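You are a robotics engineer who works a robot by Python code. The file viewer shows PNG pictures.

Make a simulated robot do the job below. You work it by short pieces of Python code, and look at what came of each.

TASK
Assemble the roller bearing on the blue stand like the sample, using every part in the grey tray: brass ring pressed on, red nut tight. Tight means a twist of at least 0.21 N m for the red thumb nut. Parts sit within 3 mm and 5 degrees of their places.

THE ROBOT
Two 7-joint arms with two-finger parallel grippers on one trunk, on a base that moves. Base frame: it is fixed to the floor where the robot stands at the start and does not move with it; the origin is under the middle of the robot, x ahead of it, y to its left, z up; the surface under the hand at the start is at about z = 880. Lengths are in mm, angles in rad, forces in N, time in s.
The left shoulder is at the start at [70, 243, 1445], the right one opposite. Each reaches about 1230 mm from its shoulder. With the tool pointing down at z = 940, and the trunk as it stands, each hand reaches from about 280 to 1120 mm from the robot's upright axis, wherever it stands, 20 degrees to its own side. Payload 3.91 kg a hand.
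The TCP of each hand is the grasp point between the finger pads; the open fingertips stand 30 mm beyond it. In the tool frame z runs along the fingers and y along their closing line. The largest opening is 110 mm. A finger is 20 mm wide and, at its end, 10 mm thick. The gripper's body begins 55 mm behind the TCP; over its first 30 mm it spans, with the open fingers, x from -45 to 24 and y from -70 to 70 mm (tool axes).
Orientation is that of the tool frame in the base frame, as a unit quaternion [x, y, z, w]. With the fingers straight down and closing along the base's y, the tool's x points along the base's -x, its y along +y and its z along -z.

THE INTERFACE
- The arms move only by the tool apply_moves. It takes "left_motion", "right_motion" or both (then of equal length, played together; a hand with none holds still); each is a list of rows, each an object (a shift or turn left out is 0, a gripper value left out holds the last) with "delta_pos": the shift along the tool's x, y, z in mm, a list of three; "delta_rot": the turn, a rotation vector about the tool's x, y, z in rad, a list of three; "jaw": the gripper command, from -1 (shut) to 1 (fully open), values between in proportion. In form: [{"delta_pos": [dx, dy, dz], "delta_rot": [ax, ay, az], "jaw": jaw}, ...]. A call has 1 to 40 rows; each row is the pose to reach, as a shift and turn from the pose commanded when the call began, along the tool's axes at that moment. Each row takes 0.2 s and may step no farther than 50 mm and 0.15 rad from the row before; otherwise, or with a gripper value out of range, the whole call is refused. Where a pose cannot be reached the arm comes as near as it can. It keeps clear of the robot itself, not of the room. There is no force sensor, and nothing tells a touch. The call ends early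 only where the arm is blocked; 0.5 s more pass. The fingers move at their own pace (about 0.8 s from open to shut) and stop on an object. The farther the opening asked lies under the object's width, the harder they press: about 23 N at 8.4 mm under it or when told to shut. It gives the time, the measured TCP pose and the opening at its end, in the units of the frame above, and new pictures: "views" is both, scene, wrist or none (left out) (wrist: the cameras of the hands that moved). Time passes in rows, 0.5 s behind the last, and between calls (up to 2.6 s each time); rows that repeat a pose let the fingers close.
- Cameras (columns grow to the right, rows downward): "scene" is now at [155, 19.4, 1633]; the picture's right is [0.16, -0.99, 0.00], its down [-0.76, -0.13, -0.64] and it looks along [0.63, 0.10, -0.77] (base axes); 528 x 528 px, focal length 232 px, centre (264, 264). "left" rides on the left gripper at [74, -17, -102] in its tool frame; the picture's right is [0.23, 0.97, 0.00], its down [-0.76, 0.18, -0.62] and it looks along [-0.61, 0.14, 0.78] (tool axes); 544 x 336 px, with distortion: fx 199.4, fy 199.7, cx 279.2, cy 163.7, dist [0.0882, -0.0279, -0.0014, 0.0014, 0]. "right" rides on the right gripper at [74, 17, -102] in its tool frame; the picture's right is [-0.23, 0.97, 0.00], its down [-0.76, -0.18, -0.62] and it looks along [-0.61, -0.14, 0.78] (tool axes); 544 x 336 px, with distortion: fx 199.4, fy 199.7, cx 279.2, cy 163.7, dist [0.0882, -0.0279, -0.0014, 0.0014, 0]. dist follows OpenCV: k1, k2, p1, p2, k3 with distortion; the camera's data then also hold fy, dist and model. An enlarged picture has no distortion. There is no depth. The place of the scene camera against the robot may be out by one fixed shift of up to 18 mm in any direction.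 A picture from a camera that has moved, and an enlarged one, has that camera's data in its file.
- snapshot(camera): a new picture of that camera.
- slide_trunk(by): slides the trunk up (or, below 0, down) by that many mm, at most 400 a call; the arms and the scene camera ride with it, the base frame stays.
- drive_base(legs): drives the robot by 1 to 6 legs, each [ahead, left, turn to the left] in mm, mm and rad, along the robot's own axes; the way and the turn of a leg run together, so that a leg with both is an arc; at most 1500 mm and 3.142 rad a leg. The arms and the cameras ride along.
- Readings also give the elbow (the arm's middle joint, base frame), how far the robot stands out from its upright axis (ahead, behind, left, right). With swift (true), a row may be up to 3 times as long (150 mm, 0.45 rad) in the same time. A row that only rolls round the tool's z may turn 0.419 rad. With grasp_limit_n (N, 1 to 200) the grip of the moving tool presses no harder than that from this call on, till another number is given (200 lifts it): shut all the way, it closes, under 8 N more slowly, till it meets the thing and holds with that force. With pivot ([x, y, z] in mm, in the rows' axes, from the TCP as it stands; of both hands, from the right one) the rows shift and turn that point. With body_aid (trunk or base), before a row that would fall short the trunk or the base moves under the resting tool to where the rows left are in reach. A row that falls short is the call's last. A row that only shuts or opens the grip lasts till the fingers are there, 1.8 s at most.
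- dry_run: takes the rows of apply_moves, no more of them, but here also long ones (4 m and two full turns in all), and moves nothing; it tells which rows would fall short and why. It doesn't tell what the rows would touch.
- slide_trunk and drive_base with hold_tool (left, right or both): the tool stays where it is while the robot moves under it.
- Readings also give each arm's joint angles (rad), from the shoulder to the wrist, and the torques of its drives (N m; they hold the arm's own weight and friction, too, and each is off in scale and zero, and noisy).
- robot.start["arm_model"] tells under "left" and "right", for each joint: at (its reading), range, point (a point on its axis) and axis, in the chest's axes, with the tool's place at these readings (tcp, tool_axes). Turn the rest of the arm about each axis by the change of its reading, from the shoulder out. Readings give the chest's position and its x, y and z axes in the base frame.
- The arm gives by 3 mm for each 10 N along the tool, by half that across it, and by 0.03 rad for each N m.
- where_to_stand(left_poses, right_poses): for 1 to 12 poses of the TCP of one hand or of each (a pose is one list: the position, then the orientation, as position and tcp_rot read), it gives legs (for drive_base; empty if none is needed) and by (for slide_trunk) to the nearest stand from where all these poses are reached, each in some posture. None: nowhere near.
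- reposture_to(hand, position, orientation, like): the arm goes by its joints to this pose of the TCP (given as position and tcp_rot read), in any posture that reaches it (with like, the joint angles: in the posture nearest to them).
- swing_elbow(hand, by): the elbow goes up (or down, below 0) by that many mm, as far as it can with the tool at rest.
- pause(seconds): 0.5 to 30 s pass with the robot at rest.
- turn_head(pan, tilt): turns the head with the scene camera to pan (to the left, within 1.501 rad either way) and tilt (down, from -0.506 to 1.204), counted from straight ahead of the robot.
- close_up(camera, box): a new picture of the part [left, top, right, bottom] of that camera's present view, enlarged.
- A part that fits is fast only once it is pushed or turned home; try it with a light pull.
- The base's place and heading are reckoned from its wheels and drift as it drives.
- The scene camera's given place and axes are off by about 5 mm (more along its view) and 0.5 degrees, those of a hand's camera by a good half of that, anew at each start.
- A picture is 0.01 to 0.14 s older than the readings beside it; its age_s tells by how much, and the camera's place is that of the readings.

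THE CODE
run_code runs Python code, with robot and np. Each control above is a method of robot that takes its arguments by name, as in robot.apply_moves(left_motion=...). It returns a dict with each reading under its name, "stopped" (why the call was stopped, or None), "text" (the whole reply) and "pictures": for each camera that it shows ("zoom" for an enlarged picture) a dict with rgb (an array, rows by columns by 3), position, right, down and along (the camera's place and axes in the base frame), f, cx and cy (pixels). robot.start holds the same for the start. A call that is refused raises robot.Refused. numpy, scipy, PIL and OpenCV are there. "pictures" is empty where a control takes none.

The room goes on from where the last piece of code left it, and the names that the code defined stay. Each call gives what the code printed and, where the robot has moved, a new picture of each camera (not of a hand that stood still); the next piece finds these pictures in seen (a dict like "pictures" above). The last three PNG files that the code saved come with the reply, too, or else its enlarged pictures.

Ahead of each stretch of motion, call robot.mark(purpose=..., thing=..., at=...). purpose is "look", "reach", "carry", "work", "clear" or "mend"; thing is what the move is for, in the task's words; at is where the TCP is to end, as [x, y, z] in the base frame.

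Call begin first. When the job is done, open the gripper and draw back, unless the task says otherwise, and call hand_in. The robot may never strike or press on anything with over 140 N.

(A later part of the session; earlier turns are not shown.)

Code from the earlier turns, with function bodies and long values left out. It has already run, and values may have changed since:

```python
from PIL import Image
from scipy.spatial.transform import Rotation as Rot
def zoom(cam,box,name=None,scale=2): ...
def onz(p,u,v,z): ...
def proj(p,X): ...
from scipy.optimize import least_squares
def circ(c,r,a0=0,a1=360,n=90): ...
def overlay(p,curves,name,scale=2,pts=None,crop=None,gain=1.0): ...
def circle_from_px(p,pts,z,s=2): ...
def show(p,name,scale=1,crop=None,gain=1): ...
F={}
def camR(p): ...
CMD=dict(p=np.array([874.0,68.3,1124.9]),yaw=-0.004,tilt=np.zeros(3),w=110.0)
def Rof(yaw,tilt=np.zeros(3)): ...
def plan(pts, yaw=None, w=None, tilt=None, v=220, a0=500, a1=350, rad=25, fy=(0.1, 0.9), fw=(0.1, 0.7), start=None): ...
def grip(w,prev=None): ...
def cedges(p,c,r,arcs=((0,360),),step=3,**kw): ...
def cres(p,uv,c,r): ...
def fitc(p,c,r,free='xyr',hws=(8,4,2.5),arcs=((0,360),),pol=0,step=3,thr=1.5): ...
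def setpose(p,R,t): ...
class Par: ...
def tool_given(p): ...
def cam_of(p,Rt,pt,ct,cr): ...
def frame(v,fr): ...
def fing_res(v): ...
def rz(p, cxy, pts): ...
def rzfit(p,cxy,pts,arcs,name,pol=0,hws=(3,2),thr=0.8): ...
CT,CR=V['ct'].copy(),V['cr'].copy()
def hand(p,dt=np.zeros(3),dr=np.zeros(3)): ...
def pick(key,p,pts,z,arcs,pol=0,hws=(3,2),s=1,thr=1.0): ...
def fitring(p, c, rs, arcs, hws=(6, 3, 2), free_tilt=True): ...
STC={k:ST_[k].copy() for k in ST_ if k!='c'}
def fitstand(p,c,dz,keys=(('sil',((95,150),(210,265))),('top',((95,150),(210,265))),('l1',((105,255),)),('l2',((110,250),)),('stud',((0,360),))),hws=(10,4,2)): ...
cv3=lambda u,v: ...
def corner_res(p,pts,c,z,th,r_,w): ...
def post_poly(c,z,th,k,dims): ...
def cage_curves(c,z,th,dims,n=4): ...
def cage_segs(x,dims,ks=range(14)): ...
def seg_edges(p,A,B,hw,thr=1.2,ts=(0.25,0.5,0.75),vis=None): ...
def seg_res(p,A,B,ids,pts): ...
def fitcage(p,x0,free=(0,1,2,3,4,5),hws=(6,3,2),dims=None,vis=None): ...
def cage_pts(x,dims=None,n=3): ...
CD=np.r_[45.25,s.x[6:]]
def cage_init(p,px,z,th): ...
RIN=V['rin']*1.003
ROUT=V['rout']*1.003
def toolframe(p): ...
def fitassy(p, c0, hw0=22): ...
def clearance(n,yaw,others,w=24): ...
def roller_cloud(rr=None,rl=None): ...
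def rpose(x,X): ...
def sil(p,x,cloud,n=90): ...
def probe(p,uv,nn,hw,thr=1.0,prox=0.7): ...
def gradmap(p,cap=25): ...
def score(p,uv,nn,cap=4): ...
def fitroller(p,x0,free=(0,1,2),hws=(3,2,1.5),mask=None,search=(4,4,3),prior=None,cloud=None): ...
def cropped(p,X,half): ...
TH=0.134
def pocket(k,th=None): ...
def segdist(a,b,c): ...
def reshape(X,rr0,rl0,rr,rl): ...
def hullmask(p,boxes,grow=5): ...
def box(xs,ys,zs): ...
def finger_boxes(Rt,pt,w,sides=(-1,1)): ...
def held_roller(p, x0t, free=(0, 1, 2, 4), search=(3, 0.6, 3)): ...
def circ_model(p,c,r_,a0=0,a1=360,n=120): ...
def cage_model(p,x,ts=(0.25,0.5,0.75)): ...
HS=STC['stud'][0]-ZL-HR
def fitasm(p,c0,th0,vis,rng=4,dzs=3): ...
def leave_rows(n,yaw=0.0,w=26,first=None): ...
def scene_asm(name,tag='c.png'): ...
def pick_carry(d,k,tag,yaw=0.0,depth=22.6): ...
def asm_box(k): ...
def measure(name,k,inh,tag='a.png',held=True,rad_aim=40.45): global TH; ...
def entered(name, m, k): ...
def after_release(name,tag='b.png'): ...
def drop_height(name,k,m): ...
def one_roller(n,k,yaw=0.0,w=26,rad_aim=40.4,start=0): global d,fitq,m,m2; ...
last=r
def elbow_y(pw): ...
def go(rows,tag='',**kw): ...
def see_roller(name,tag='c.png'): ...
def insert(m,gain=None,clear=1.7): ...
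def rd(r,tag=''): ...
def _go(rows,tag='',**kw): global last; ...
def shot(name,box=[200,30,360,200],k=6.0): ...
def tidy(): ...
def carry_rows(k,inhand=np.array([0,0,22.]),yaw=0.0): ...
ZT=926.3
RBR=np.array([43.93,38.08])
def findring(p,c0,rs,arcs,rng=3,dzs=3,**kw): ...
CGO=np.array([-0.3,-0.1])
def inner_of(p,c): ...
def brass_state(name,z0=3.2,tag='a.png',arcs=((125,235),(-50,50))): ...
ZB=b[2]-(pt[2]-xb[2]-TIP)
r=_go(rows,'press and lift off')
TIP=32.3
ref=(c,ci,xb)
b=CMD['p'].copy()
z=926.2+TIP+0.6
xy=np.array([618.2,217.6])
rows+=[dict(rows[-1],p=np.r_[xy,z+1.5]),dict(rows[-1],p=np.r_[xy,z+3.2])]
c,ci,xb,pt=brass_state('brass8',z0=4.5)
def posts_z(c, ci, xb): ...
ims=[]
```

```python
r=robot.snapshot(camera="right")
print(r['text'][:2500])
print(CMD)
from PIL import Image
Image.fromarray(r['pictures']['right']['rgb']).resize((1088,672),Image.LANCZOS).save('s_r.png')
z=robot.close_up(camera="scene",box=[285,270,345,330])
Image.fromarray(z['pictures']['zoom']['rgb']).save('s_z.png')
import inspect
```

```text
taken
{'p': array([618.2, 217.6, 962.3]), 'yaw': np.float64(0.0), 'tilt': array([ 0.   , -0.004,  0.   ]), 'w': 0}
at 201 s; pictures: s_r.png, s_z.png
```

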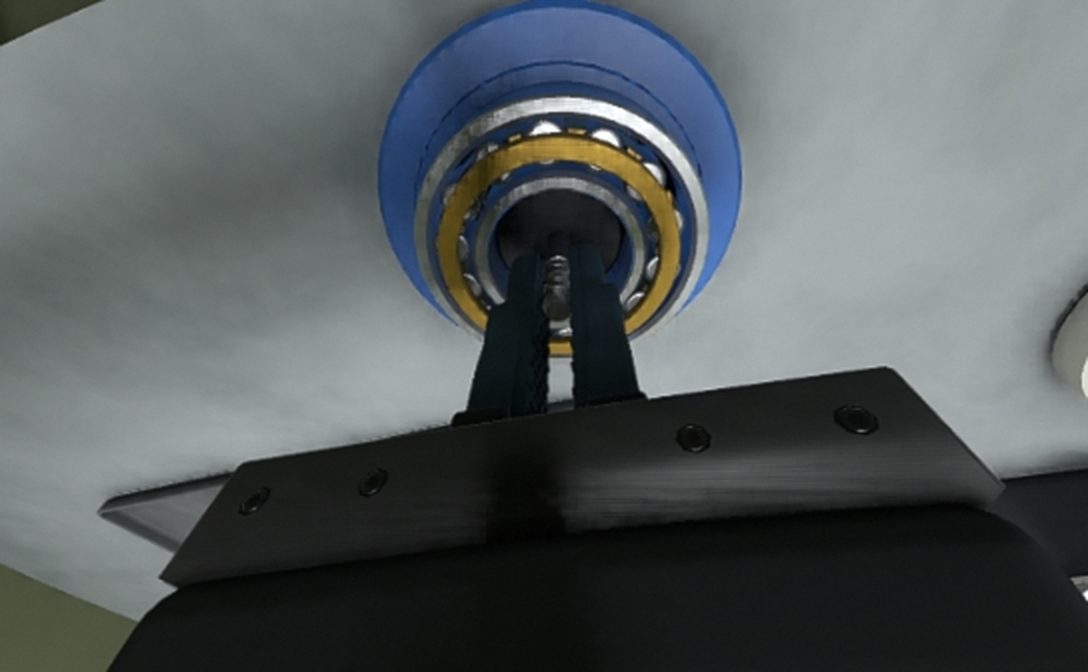

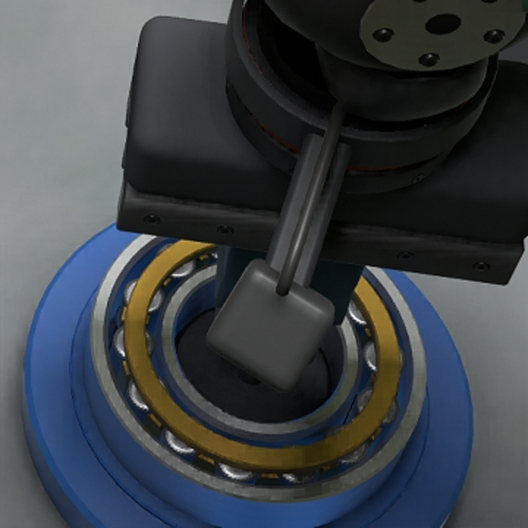

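```python
c,ci,xb,pt=brass_state('brass9')
print(last['text'][:3000])
print(list(F.keys()))
```

```text
brass9 brass rel [-0.19 -0.25  2.88] lean [ 0.004 -0.002] 0.26 inner 0.17 axis cmd [617.86 217.57 925.96] tcp over rings 36.34 over brass 33.46
time: 198.7
left_position: [826.0, 745.9, 1038.9]
left_tcp_rot: [-0.001, 1.0, -0.001, -0.002]
left_width: 110.0
left_joint angles: [0.831, 1.117, -0.829, 1.857, 1.292, -1.7, 0.604]
left_joint torques: [27.01, 24.51, 19.71, 3.14, 0.69, 0.27, 0.46]
left_elbow: [386.8, 998.8, 1180.4]
right_position: [618.0, 217.7, 962.8]
right_tcp_rot: [0.002, 1.0, -0.001, 0.003]
right_width: 63.2
right_joint angles: [1.676, 0.593, -2.107, 2.29, 1.293, -1.162, 1.738]
right_joint torques: [34.17, 1.18, 25.25, -0.86, 0.16, -0.1, 0.27]
right_elbow: [642.3, -236.3, 1367.4]
right joints allow a turn about the tool's z of: [1.396, -4.887]
trunk travel left (down, up): [-784.0, 156.0]
robot x, y, heading: [108.3, 280.8, 0.002]
stands out: [777.0, 270.0, 815.0, 608.0]
chest position: [119.4, 283.1, 1336.0]
chest axes: [[1.0, -0.0002, -0.0087], [0.0002, 1.0, -0.0023], [0.0087, 0.0023, 1.0]]
head pan, tilt: [0.166, 0.866]
['r1', 's1', 's1b', 'r2', 'r2b', 'r3', 'r4', 'r4b', 'r5', 'r5b', 's2', 'r6', 'r7', 'r8', 'r9', 's3', 'r10', 'r11', 'r12', 'r13', 'r14', 'r15', 'r16', 'r17', 's4', 'r17b', 'r18', 'r19', 'r20', 'r21', 'r22', 'r23', 'r24', 's5', 'r25', 'r26', 'r27', 'r30', 'R6a', 'brass0', 'nut0', 'R6b', 'R6c', 'R6d', 'brass1', 'brass2', 'brass3', 'brass4', 'brass5', 'brass6', 'brass7', 'brass8', 'brass9']
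at 201 s; pictures: a.png
```

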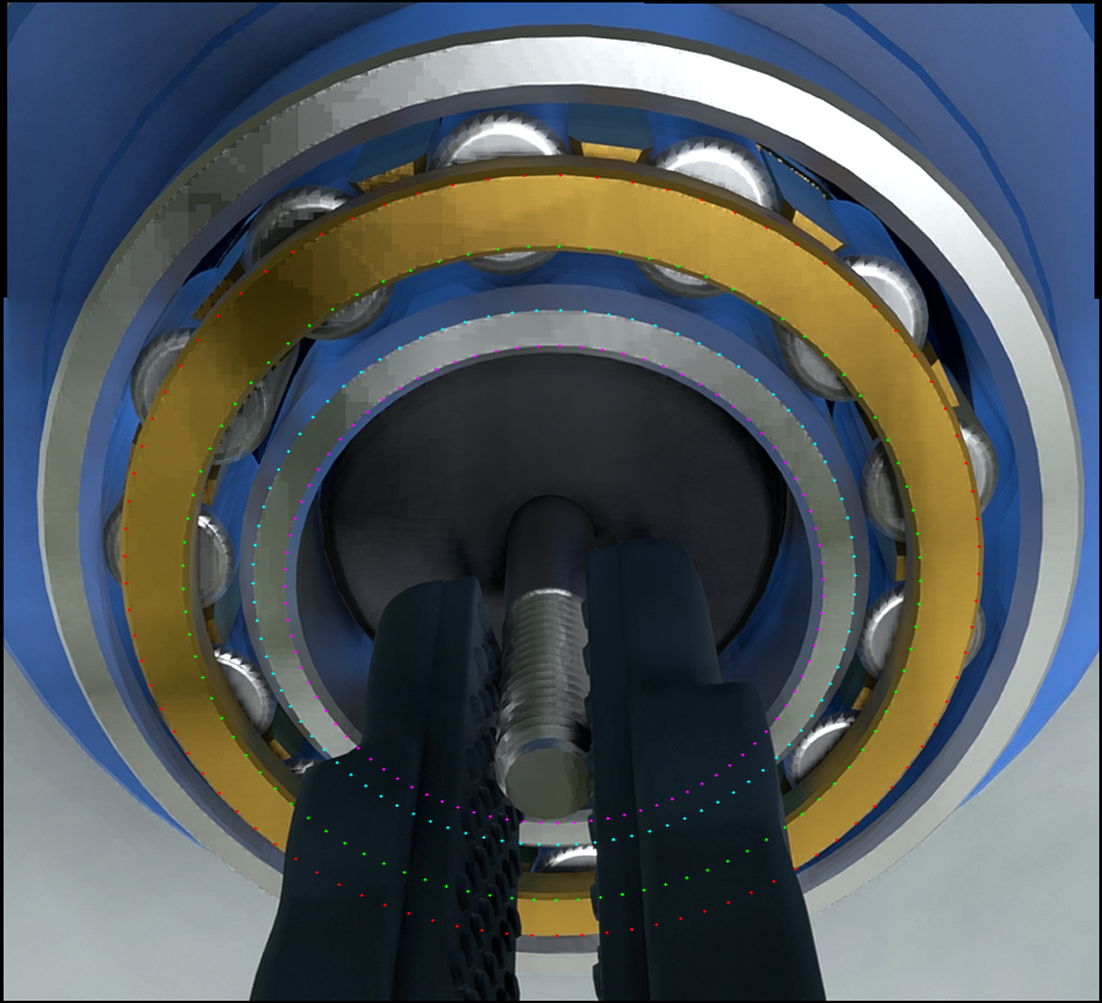

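```python
s=robot.snapshot(camera="scene")['pictures']['scene']
Image.fromarray(s['rgb']).resize((1056,1056),Image.LANCZOS).save('s_r.png')
sp=dict(s); 
for k in ['position','right','down','along']: sp[k]=np.array(sp[k],float)
uv=proj(sp,np.array([[797,98,885.],[939,-12,890.]])); print(uv)
print(HS,STC,CT,CR,CGO)
```

```text
[[345.626 272.673]
 [373.298 246.608]]
30.890374178548292 {'sil': array([899.798,  74.76 ]), 'top': array([901.811,  72.765]), 'l1': array([903.927,  58.942]), 'l2': array([903.994,  47.177]), 'l3': array([903.153,  34.75 ]), 'stud': array([958.898,   3.926]), 'hub': array([908.034,  26.791])} [ 74.403  16.514 -98.226] [ 0.     0.002 -0.006] [-0.3 -0.1]
at 201 s; pictures: s_r.png
```

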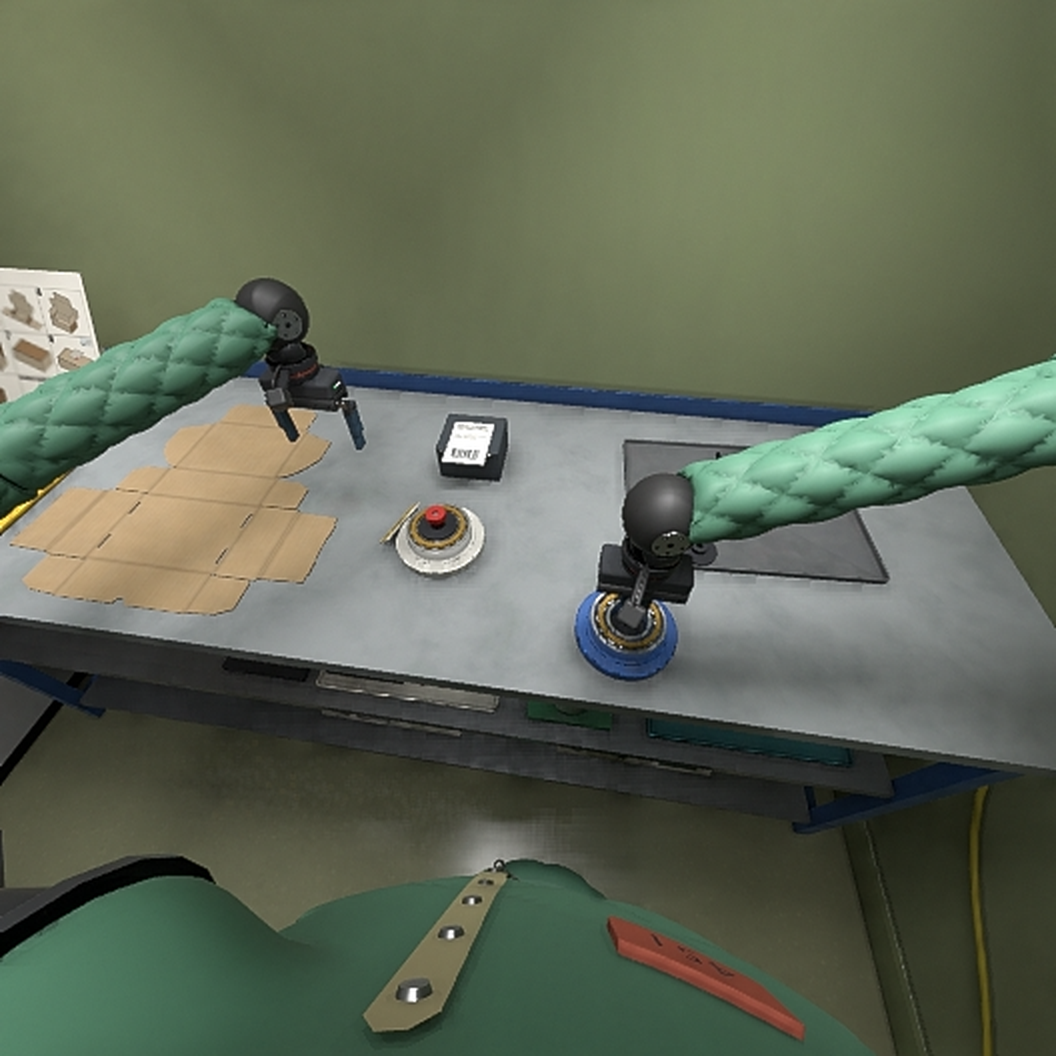

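```python
print(proj(sp,np.array([[618,217,926.]])))
z=zoom('scene',[328,254,372,298],'a.png',2)
z2=zoom('scene',[196,240,240,284],'b.png',2)
print(z['position'],z['f'],z['cx'],z['cy'])
```

```text
[[311.364 306.513]]
[ 260.1  298.2 1525.8] 2782.0 -768.0 120.0
at 201 s; pictures: a.png, b.png
```

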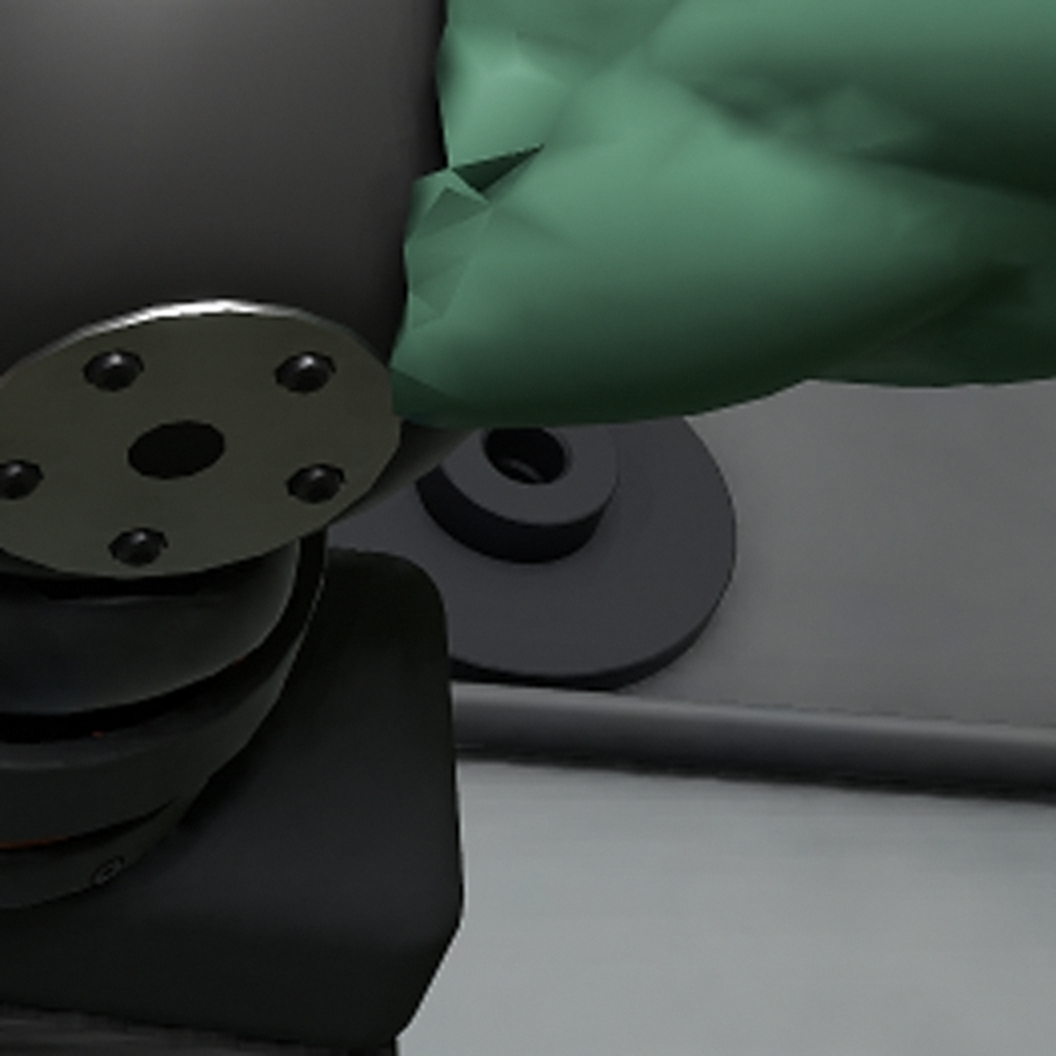

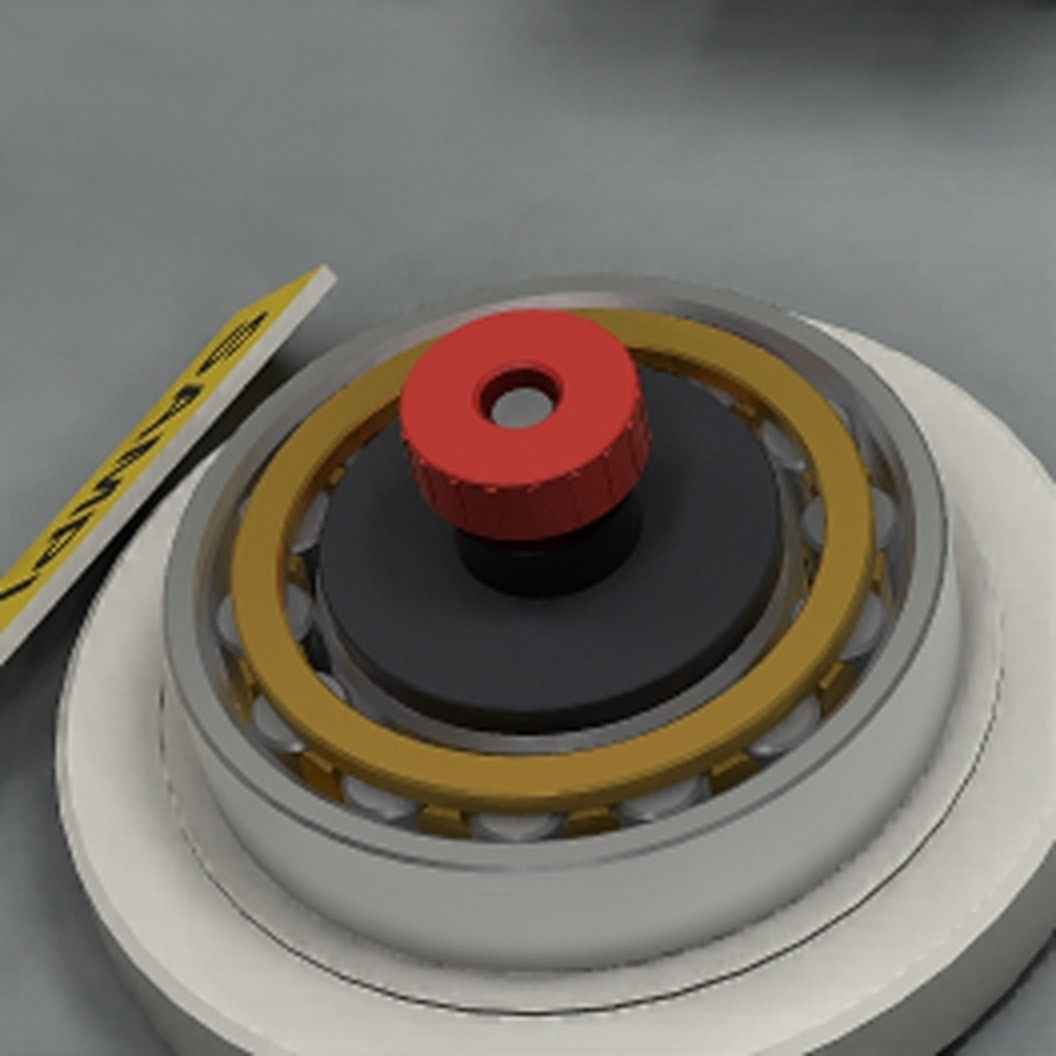

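```python
WP=np.array([798.3,98.6]); FLOOR=881.4
hov=np.r_[WP,948.]
robot.mark(purpose="reach",thing="black washer",at=[float(WP[0]),float(WP[1]),920.])
r0=grip(46)
rows=r0+plan([np.r_[CMD['p'][:2],1012.],np.r_[WP,1000.],hov],start=r0[-1],rad=22)
print(len(rows),[np.round(r['p']).tolist() for r in rows])
go(rows,'to washer',grasp_limit_n=200)
p=shot('w0',[200,20,360,200]); c=hand(p); Rt,pt=tool_given(p); print(pt)
show(c,'a.png')
```

```text
11 [[618.0, 218.0, 962.0], [618.0, 218.0, 972.0], [619.0, 217.0, 1000.0], [649.0, 197.0, 1010.0], [684.0, 174.0, 1008.0], [718.0, 152.0, 1005.0], [752.0, 129.0, 1003.0], [786.0, 107.0, 1000.0], [798.0, 99.0, 975.0], [798.0, 99.0, 955.0], [798.0, 99.0, 948.0]]
to washer t 203.9 w 45.7 T [36.42, 0.63, 28.06, -3.2, -0.18, 0.16, 0.52] el [590.9, -308.0, 1370.5] J4 1.955 
[798.49   96.145 949.95 ]
at 204 s; pictures: scene, right, a.png
```

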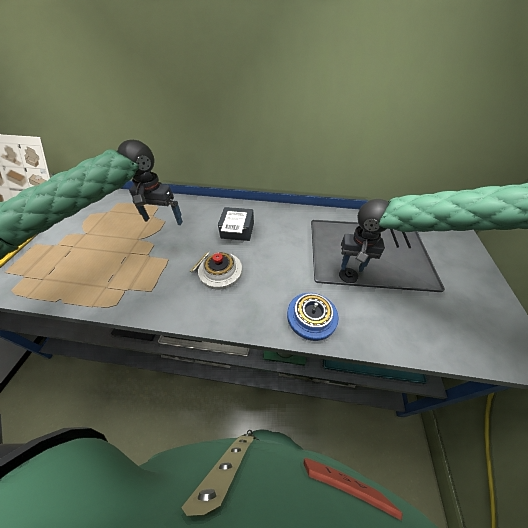

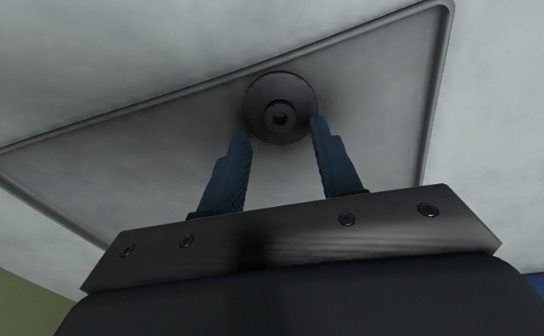

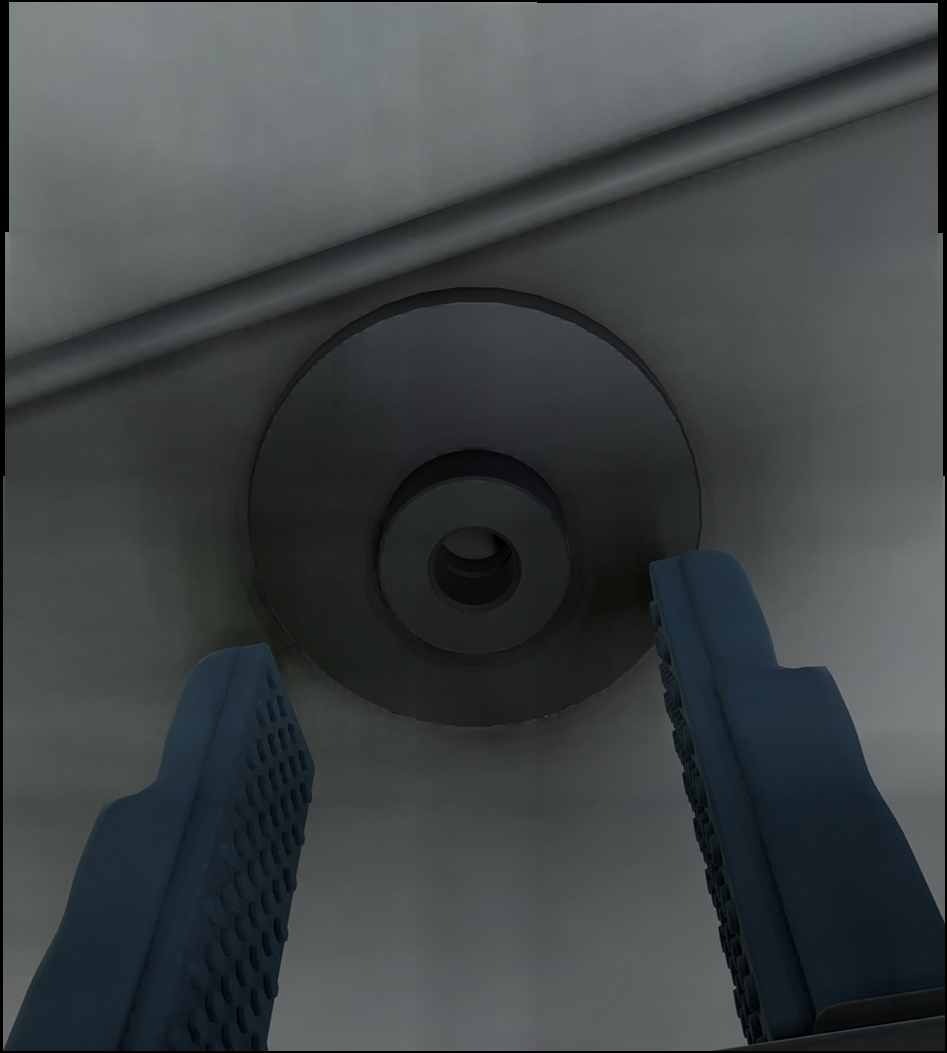

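```python
print(last['right_position'],last['right_tcp_rot'],last['right_joint angles'],Rot.from_matrix(Rt@Rof(0).as_matrix().T).as_rotvec())
from PIL import ImageOps
zf=FLOOR+pt[2]-CMD['p'][2]
top=[(475,302),(350,337),(275,430),(252,520),(290,655),(400,716),(480,726),(560,713),(650,650),(699,520),(668,410),(590,337)]
boss=[(475,479),(410,503),(381,560),(400,620),(475,653),(545,622),(568,560),(540,503)]
for zt in (4,5,6):
    print(zt,circle_from_px(c,top,zf+zt,1))
cw,rw,_=circle_from_px(c,top,zf+4.5,1)
cw,rw,uv,rms,k=fitc(c,cw,rw,hws=(3,2),thr=0.4); print(cw,rw,rms,k)
cb,rb=rzfit(c,cw[:2],boss,((0,360),),'boss top',thr=0.3)
cbb,rbb=rzfit(c,cw[:2],[(475,449),(420,466),(530,466),(392,498),(558,498)],((120,240),),'boss foot',thr=0.3)
cdb,rdb=rzfit(c,cw[:2],[(475,287),(400,300),(540,297),(330,340),(620,342)],((130,230),),'disc foot',thr=0.3)
ch,rh=rzfit(c,cw[:2],[(475,526),(428,568),(521,568),(475,611)],((0,360),),'hole chamfer',thr=0.3)
print('floor',zf,'washer rel tcp',cw-pt, 'cmd',cw-pt+CMD['p'])
overlay(c,[circ(cw,rw),circ(cb,rb),circ(cbb,rbb,120,240),circ(cdb,rdb,130,230),circ(ch,rh,n=20)],'a.png',scale=2,crop=[400,500,1500,1500],gain=2.2)
```

```text
[799.1, 95.0, 947.9] [0.002, 1.0, -0.002, 0.0] [1.691, 0.749, -2.117, 1.955, 1.468, -1.108, 1.211] [-0.004  0.003 -0.006]
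4 (array([796.092,  96.554, 887.35 ]), np.float64(32.12928077881141), np.float64(1.525689061358598))
5 (array([795.647,  96.66 , 888.35 ]), np.float64(31.92969484523978), np.float64(1.5162115359053914))
6 (array([795.202,  96.765, 889.35 ]), np.float64(31.730108911623102), np.float64(1.5067340104976132))
[795.527  96.873 887.85 ] 31.975178812860257 0.43170389314514673 0.8969072164948454
boss top z 897.49 r 13.13 101 0.3
boss foot z 888.20 r 13.17 40 0.12
disc foot z 882.20 r 32.39 32 0.25
hole chamfer z 897.95 r 6.46 118 0.21
floor 883.3496485727269 washer rel tcp [ -2.963   0.728 -62.1  ] cmd [795.337  99.328 885.9  ]
at 204 s; pictures: a.png
```

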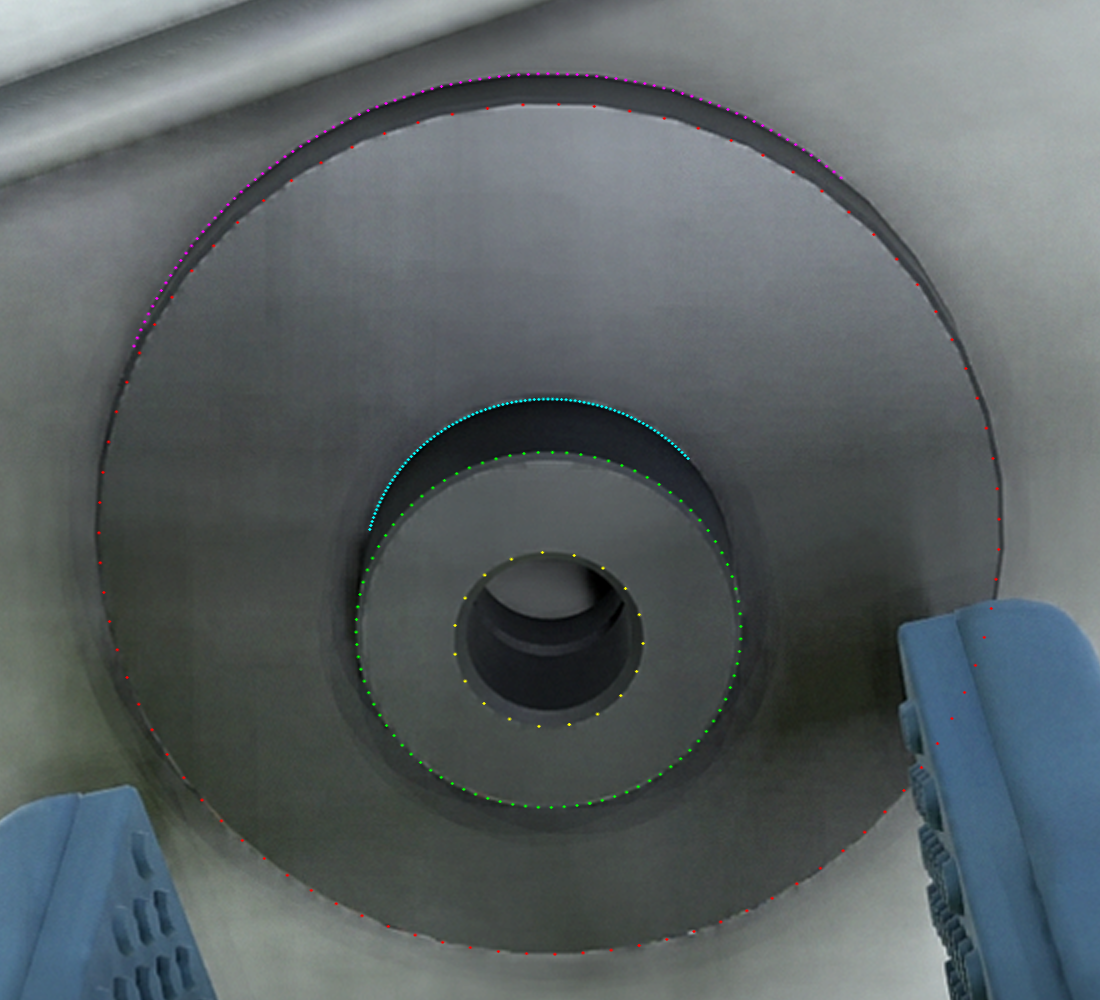

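```python
G=np.array([795.7,99.0,920.2])
robot.mark(purpose="reach",thing="black washer",at=[float(x) for x in G])
rows=plan([np.r_[G[:2],935.],G],rad=8,v=120); rows+=grip(0,rows)
go(rows,'grip washer')
assert 22<last['right_width']<28
p=shot('w1',[220,30,350,190]); c=hand(p); Rt,pt=tool_given(p); show(c,'a.png',gain=1.8)
print(last['right_position'],pt)
```

```text
grip washer t 205.8 w 25.1 T [36.03, 1.39, 27.7, -2.45, 0.05, 0.16, 0.41] el [598.2, -303.7, 1356.5] J4 1.946 
[793.8, 96.5, 920.4] [794.803  96.734 921.698]
at 206 s; pictures: scene, right, a.png
```

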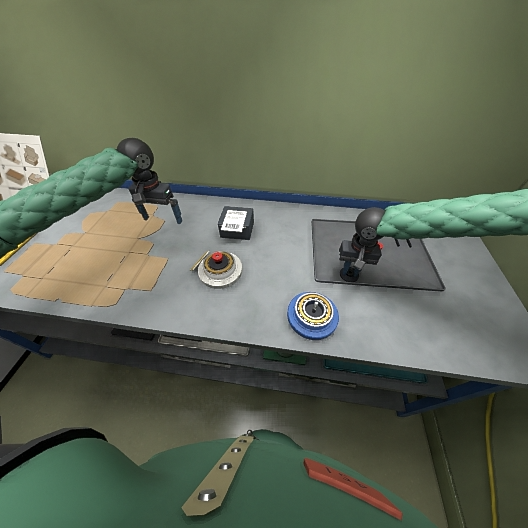

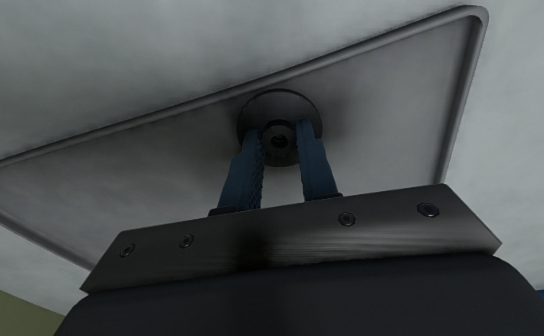

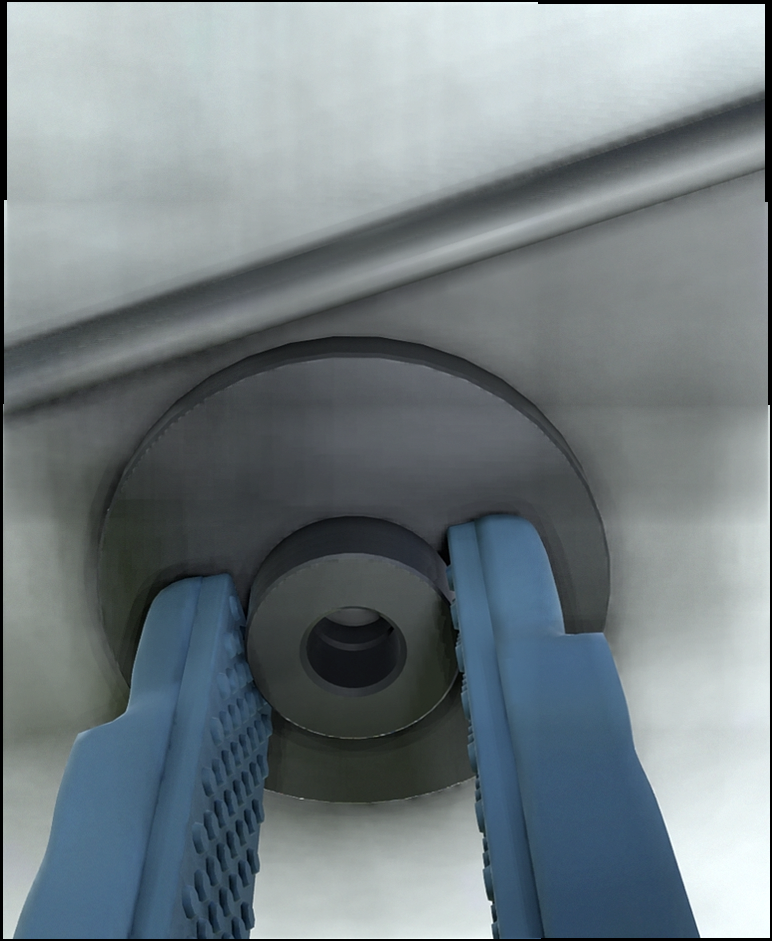

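```python
def washer_in(c,pt,z0=-34.0):
    cw,rw,uv,rms,k=fitc(c,np.r_[pt[:2]+[0,0.3],pt[2]+z0],32.0,free='xy',hws=(10,5,3),arcs=((120,240),(-15,15)),thr=0.4)
    return cw,rms,k
cw,rms,k=washer_in(c,pt); print(cw-pt,rms,k)
H=np.array([618.3,217.8,1003.])
robot.mark(purpose="carry",thing="black washer",at=[618.3,217.5,966.])
rows=plan([np.r_[CMD['p'][:2],992.],np.r_[H[:2],1014.],H],rad=28)
print([np.round(r['p']).tolist() for r in rows])
go(rows,'carry washer')
p=shot('w2',asm_box(0)); c=hand(p); Rt,pt=tool_given(p); show(c,'a.png',gain=1.3)
print(last['right_position'],pt)
```

```text
[ -0.969   0.152 -34.   ] 0.5909424677109323 0.84375
[[796.0, 99.0, 931.0], [796.0, 99.0, 962.0], [777.0, 112.0, 994.0], [741.0, 136.0, 999.0], [705.0, 160.0, 1003.0], [669.0, 184.0, 1008.0], [639.0, 204.0, 1011.0], [621.0, 216.0, 1009.0], [618.0, 218.0, 1003.0]]
carry washer t 208.1 w 25.1 T [34.0, 0.93, 27.73, -1.82, -0.17, -0.09, 0.27] el [633.7, -247.5, 1392.3] J4 2.325 
[616.6, 214.6, 1003.7] [ 616.929  214.121 1003.493]
at 208 s; pictures: scene, right, a.png
```

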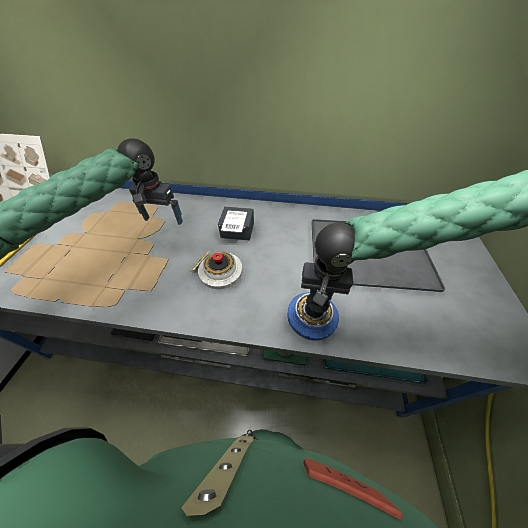

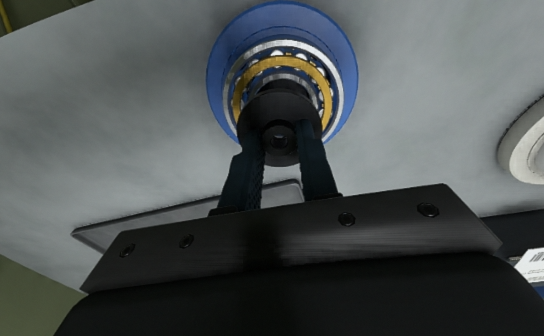

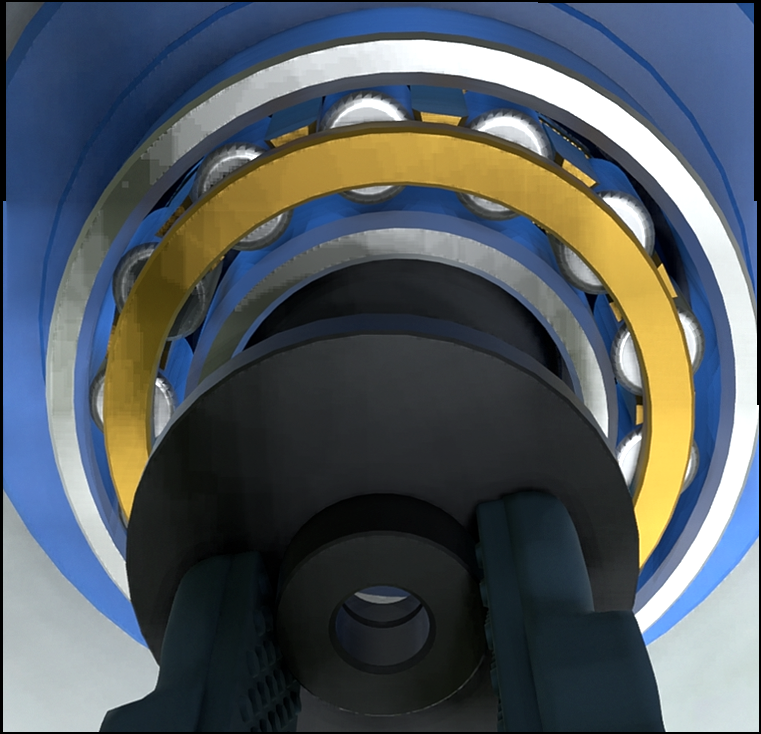

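```python
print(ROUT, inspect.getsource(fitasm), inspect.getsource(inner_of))
c0=np.r_[pt[:2]+[1,3],pt[2]-(1003-ZT)]
xo,cv1,m1,n1=findring(c,c0,ROUT,((75,290),),rng=4,dzs=3,free_tilt=False)
xb,cv2_,m2,n2=findring(c,c0+[0,0,2.9],RBR,((95,265),),rng=4,dzs=3,free_tilt=False)
xi,cv3,m3,n3=findring(c,c0,RIN,((110,240),),rng=4,dzs=3,free_tilt=False)
for n_,x,m in (('outer',xo,m1),('brass',xb,m2),('inner',xi,m3)): print(n_,(x[:3]-pt).round(2),round(m,2))
# washer in hand
cw,rw,uv,rms,k=fitc(c,pt+[-1,.2,-34],31.95,free='xyz',hws=(6,3,2),arcs=((75,285),),thr=0.3); print('disc',(cw-pt).round(2),rms,k)
ch,rh,uv,rms,k=fitc(c,pt+[-1,.2,-24],6.46,free='xy',hws=(8,4,2),thr=0.2); print('hole',(ch-pt).round(2),rms,k)
overlay(c,cv1+cv2_+cv3+[circ(cw,rw),circ(ch,rh,n=20)],'a.png',scale=1.5,gain=1.6)
```

```text
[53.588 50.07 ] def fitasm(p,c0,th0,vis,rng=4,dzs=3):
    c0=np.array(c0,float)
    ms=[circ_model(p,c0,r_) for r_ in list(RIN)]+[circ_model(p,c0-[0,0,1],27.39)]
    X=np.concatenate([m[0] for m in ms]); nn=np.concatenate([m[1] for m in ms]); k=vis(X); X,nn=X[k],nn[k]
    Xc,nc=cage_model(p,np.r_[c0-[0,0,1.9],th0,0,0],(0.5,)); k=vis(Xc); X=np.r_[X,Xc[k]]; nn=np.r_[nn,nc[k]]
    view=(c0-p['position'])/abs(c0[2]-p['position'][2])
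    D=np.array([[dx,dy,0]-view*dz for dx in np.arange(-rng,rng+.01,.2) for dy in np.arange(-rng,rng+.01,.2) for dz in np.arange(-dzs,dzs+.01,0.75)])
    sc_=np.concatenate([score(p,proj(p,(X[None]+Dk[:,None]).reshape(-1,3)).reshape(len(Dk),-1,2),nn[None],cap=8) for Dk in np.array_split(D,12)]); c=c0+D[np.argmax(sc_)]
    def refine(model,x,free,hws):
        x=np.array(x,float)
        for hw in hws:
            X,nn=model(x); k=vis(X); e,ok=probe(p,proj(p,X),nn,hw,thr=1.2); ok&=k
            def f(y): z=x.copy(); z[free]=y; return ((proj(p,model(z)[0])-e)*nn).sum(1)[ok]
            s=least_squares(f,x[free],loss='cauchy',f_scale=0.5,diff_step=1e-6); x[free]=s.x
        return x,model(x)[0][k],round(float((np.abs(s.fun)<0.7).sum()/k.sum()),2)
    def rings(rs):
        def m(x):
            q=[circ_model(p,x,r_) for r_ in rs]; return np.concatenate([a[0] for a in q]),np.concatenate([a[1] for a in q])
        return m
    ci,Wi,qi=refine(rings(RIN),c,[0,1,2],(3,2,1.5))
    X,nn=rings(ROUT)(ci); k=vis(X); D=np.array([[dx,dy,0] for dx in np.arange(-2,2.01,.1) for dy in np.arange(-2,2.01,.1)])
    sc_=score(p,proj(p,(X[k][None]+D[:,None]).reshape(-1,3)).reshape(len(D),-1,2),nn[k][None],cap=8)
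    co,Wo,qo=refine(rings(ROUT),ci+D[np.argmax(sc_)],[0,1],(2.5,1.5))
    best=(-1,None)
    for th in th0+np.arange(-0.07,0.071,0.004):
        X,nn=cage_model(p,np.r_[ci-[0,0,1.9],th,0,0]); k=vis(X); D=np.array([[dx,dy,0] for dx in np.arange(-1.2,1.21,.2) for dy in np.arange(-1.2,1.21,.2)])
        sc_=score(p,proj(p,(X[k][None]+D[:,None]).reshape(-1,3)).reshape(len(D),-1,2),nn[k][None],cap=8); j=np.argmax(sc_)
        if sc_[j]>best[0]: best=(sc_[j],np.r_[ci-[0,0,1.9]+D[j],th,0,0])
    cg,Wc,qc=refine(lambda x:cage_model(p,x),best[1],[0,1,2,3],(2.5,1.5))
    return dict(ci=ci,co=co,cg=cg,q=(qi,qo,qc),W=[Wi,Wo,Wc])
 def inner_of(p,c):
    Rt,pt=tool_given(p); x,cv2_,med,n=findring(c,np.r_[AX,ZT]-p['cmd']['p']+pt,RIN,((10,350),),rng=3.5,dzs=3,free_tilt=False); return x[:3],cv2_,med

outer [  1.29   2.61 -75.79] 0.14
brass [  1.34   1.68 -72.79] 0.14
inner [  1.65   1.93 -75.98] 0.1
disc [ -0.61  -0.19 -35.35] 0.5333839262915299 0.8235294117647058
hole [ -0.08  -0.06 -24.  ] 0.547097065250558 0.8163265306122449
at 208 s; pictures: a.png
```

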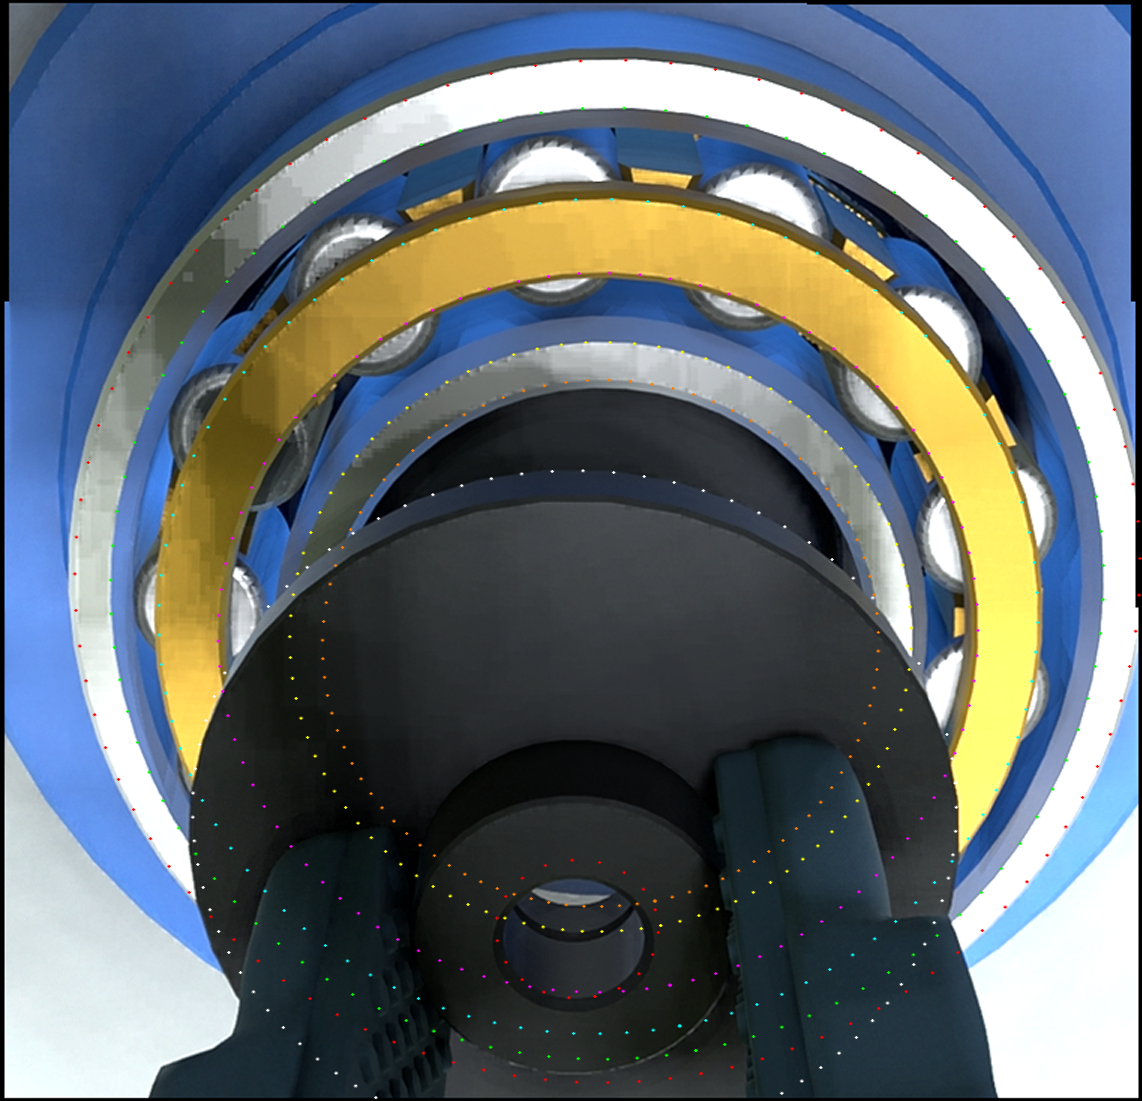

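```python
def fitmodel(p,c,model,hws=(6,3,2),free_tilt=True,thr=0.3):
    # model: list of (radius, height, arcs); gives the centre and lean
    x=np.r_[c,0,0].astype(float)
    def loc(y):
        R=Rot.from_rotvec([y[3],y[4],0]).as_matrix(); return setpose(p,R.T@camR(p),R.T@(p['position']-y[:3])),R
    for hw in hws:
        q,R=loc(x); uvs=[cedges(q,np.array([0,0,h]),r_,arcs,hw=hw,thr=thr,prox=1.0) for r_,h,arcs in model]
        def f(y):
            q,R=loc(y); return np.concatenate([cres(q,uv,np.array([0,0,h]),r_) for uv,(r_,h,a) in zip(uvs,model)]+[y[3:]*(1 if free_tilt else 1e4)])
        s=least_squares(f,x,loss='cauchy',f_scale=0.5,x_scale=[1,1,1,.01,.01]); x=s.x
    q,R=loc(x)
    return x,[np.concatenate([circ([0,0,h],r_,a0,a1,max(4,int((a1-a0)/360*r_*4))) for a0,a1 in arcs])@R.T+x[:3] for r_,h,arcs in model],float(np.median(np.abs(s.fun)))
k=0.992
WM=[(31.97*k,0,((125,235),(-12,12))),(32.39*k,-5.65*k,((115,245),)),(13.13*k,9.64*k,((130,230),(-50,50))),(13.17*k,0.35*k,((130,230),)),(6.46*k,10.1*k,((0,360),))]
for nm in ('w1','w2'):
    q=F[nm]; cq=hand(q); Rq,pq=tool_given(q)
    # first guess from the hole's picture
    u,v={'w1':(353,650),'w2':(382,629)}[nm]
    g=onz(cq,u,v,pq[2]-23.5)-[0,0,10]
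    for ft in (False,True):
        x,cvs,m=fitmodel(cq,g,WM,free_tilt=ft); print(nm,(x[:3]-pq).round(2),x[3:].round(3),round(m,2))
overlay(cq,cvs,'a.png',scale=1.5,gain=2.2)
print(Rot.from_matrix(Rt@Rof(0).as_matrix().T).as_rotvec())
```

```text
w1 [  0.56  -0.48 -33.04] [-0. -0.] 0.15
w1 [  0.57  -0.48 -33.02] [ 0.    -0.002] 0.15
w2 [  0.59  -0.5  -33.04] [ 0. -0.] 0.14
w2 [  0.59  -0.49 -33.03] [ 0.001 -0.001] 0.13
[-0.004 -0.007 -0.004]
at 208 s; pictures: a.png
```

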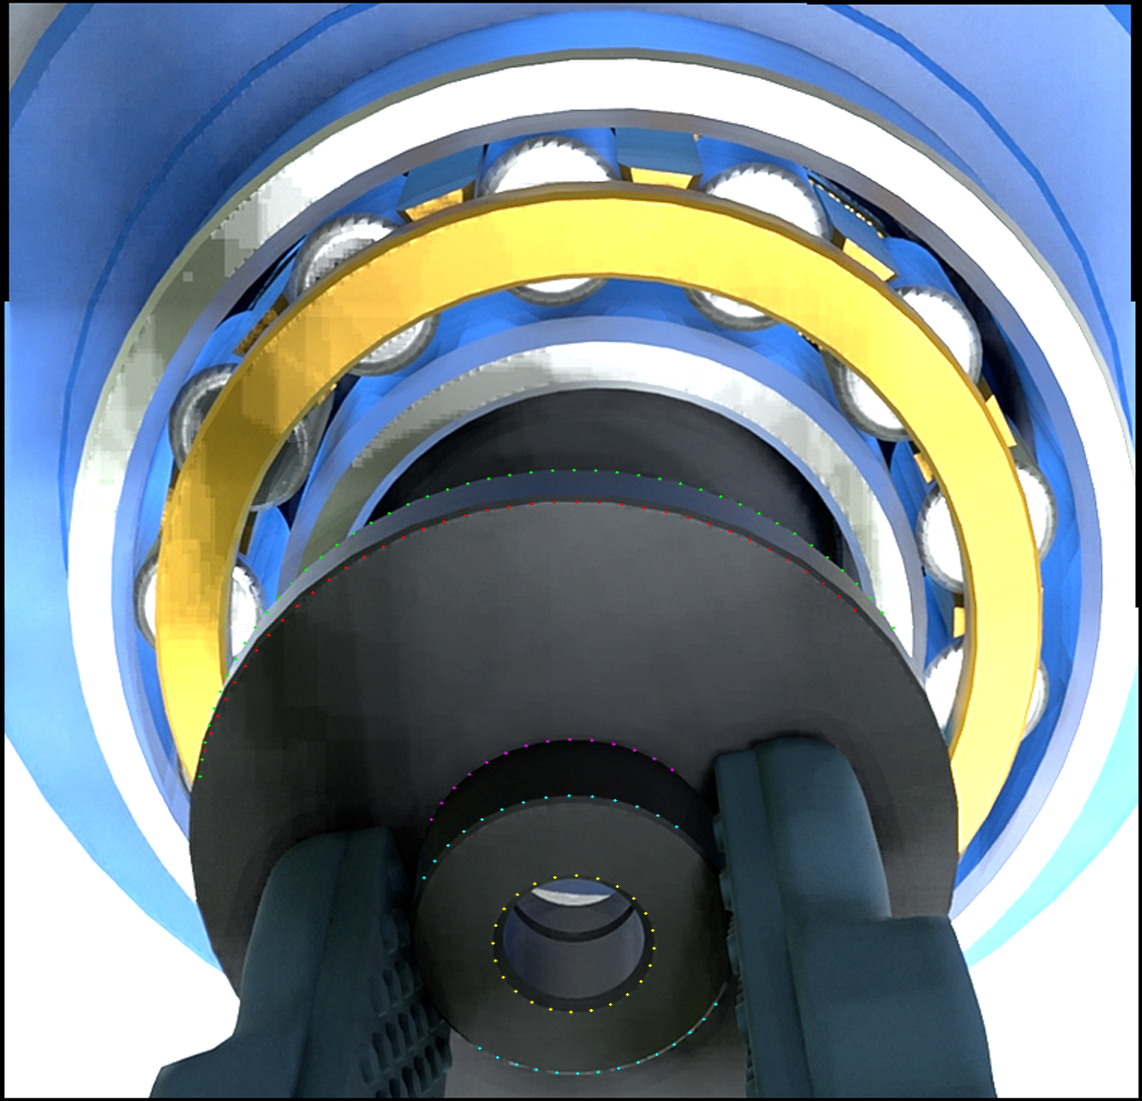

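```python
T=np.array([619.1,220.2])
rows=[dict(CMD,p=np.r_[T,z]) for z in (1000.5,997.5,993.5,989.5,988.)]
go(rows,'washer on tip')
def washer_state(name,tag='a.png'):
    p=shot(name,asm_box(0)); c=hand(p); Rt,pt=tool_given(p)
    c0=np.r_[pt[:2]+[.6,-.5],pt[2]-(CMD['p'][2]-927.0)]
    xb,cv2_,m2,n2=findring(c,c0+[0,0,2.9],RBR,((95,265),),rng=3,dzs=3,free_tilt=False)
    x,cvs,m=fitmodel(c,pt+[.6,-.5,-33.0],WM)
    print('washer in hand',(x[:3]-pt).round(2),x[3:].round(3),round(m,2),'| brass rel tcp',(xb[:3]-pt).round(2),round(m2,2),'| washer bottom over rings %.2f'%(x[2]-5.6-(xb[2]-2.9)))
    overlay(c,cvs+cv2_,tag,scale=1.2,gain=1.8); return x,xb
x,xb=washer_state('w3')
```

```text
washer on tip t 209.3 w 25.1 T [34.68, -0.28, 27.78, -1.05, -0.19, 1.07, 0.44] el [640.6, -241.9, 1383.0] J4 2.307 
washer in hand [  0.54  -0.67 -32.95] [-0.008  0.012] 0.13 | brass rel tcp [ -0.41  -1.26 -56.98] 0.17 | washer bottom over rings 21.34
at 209 s; pictures: scene, right, a.png
```

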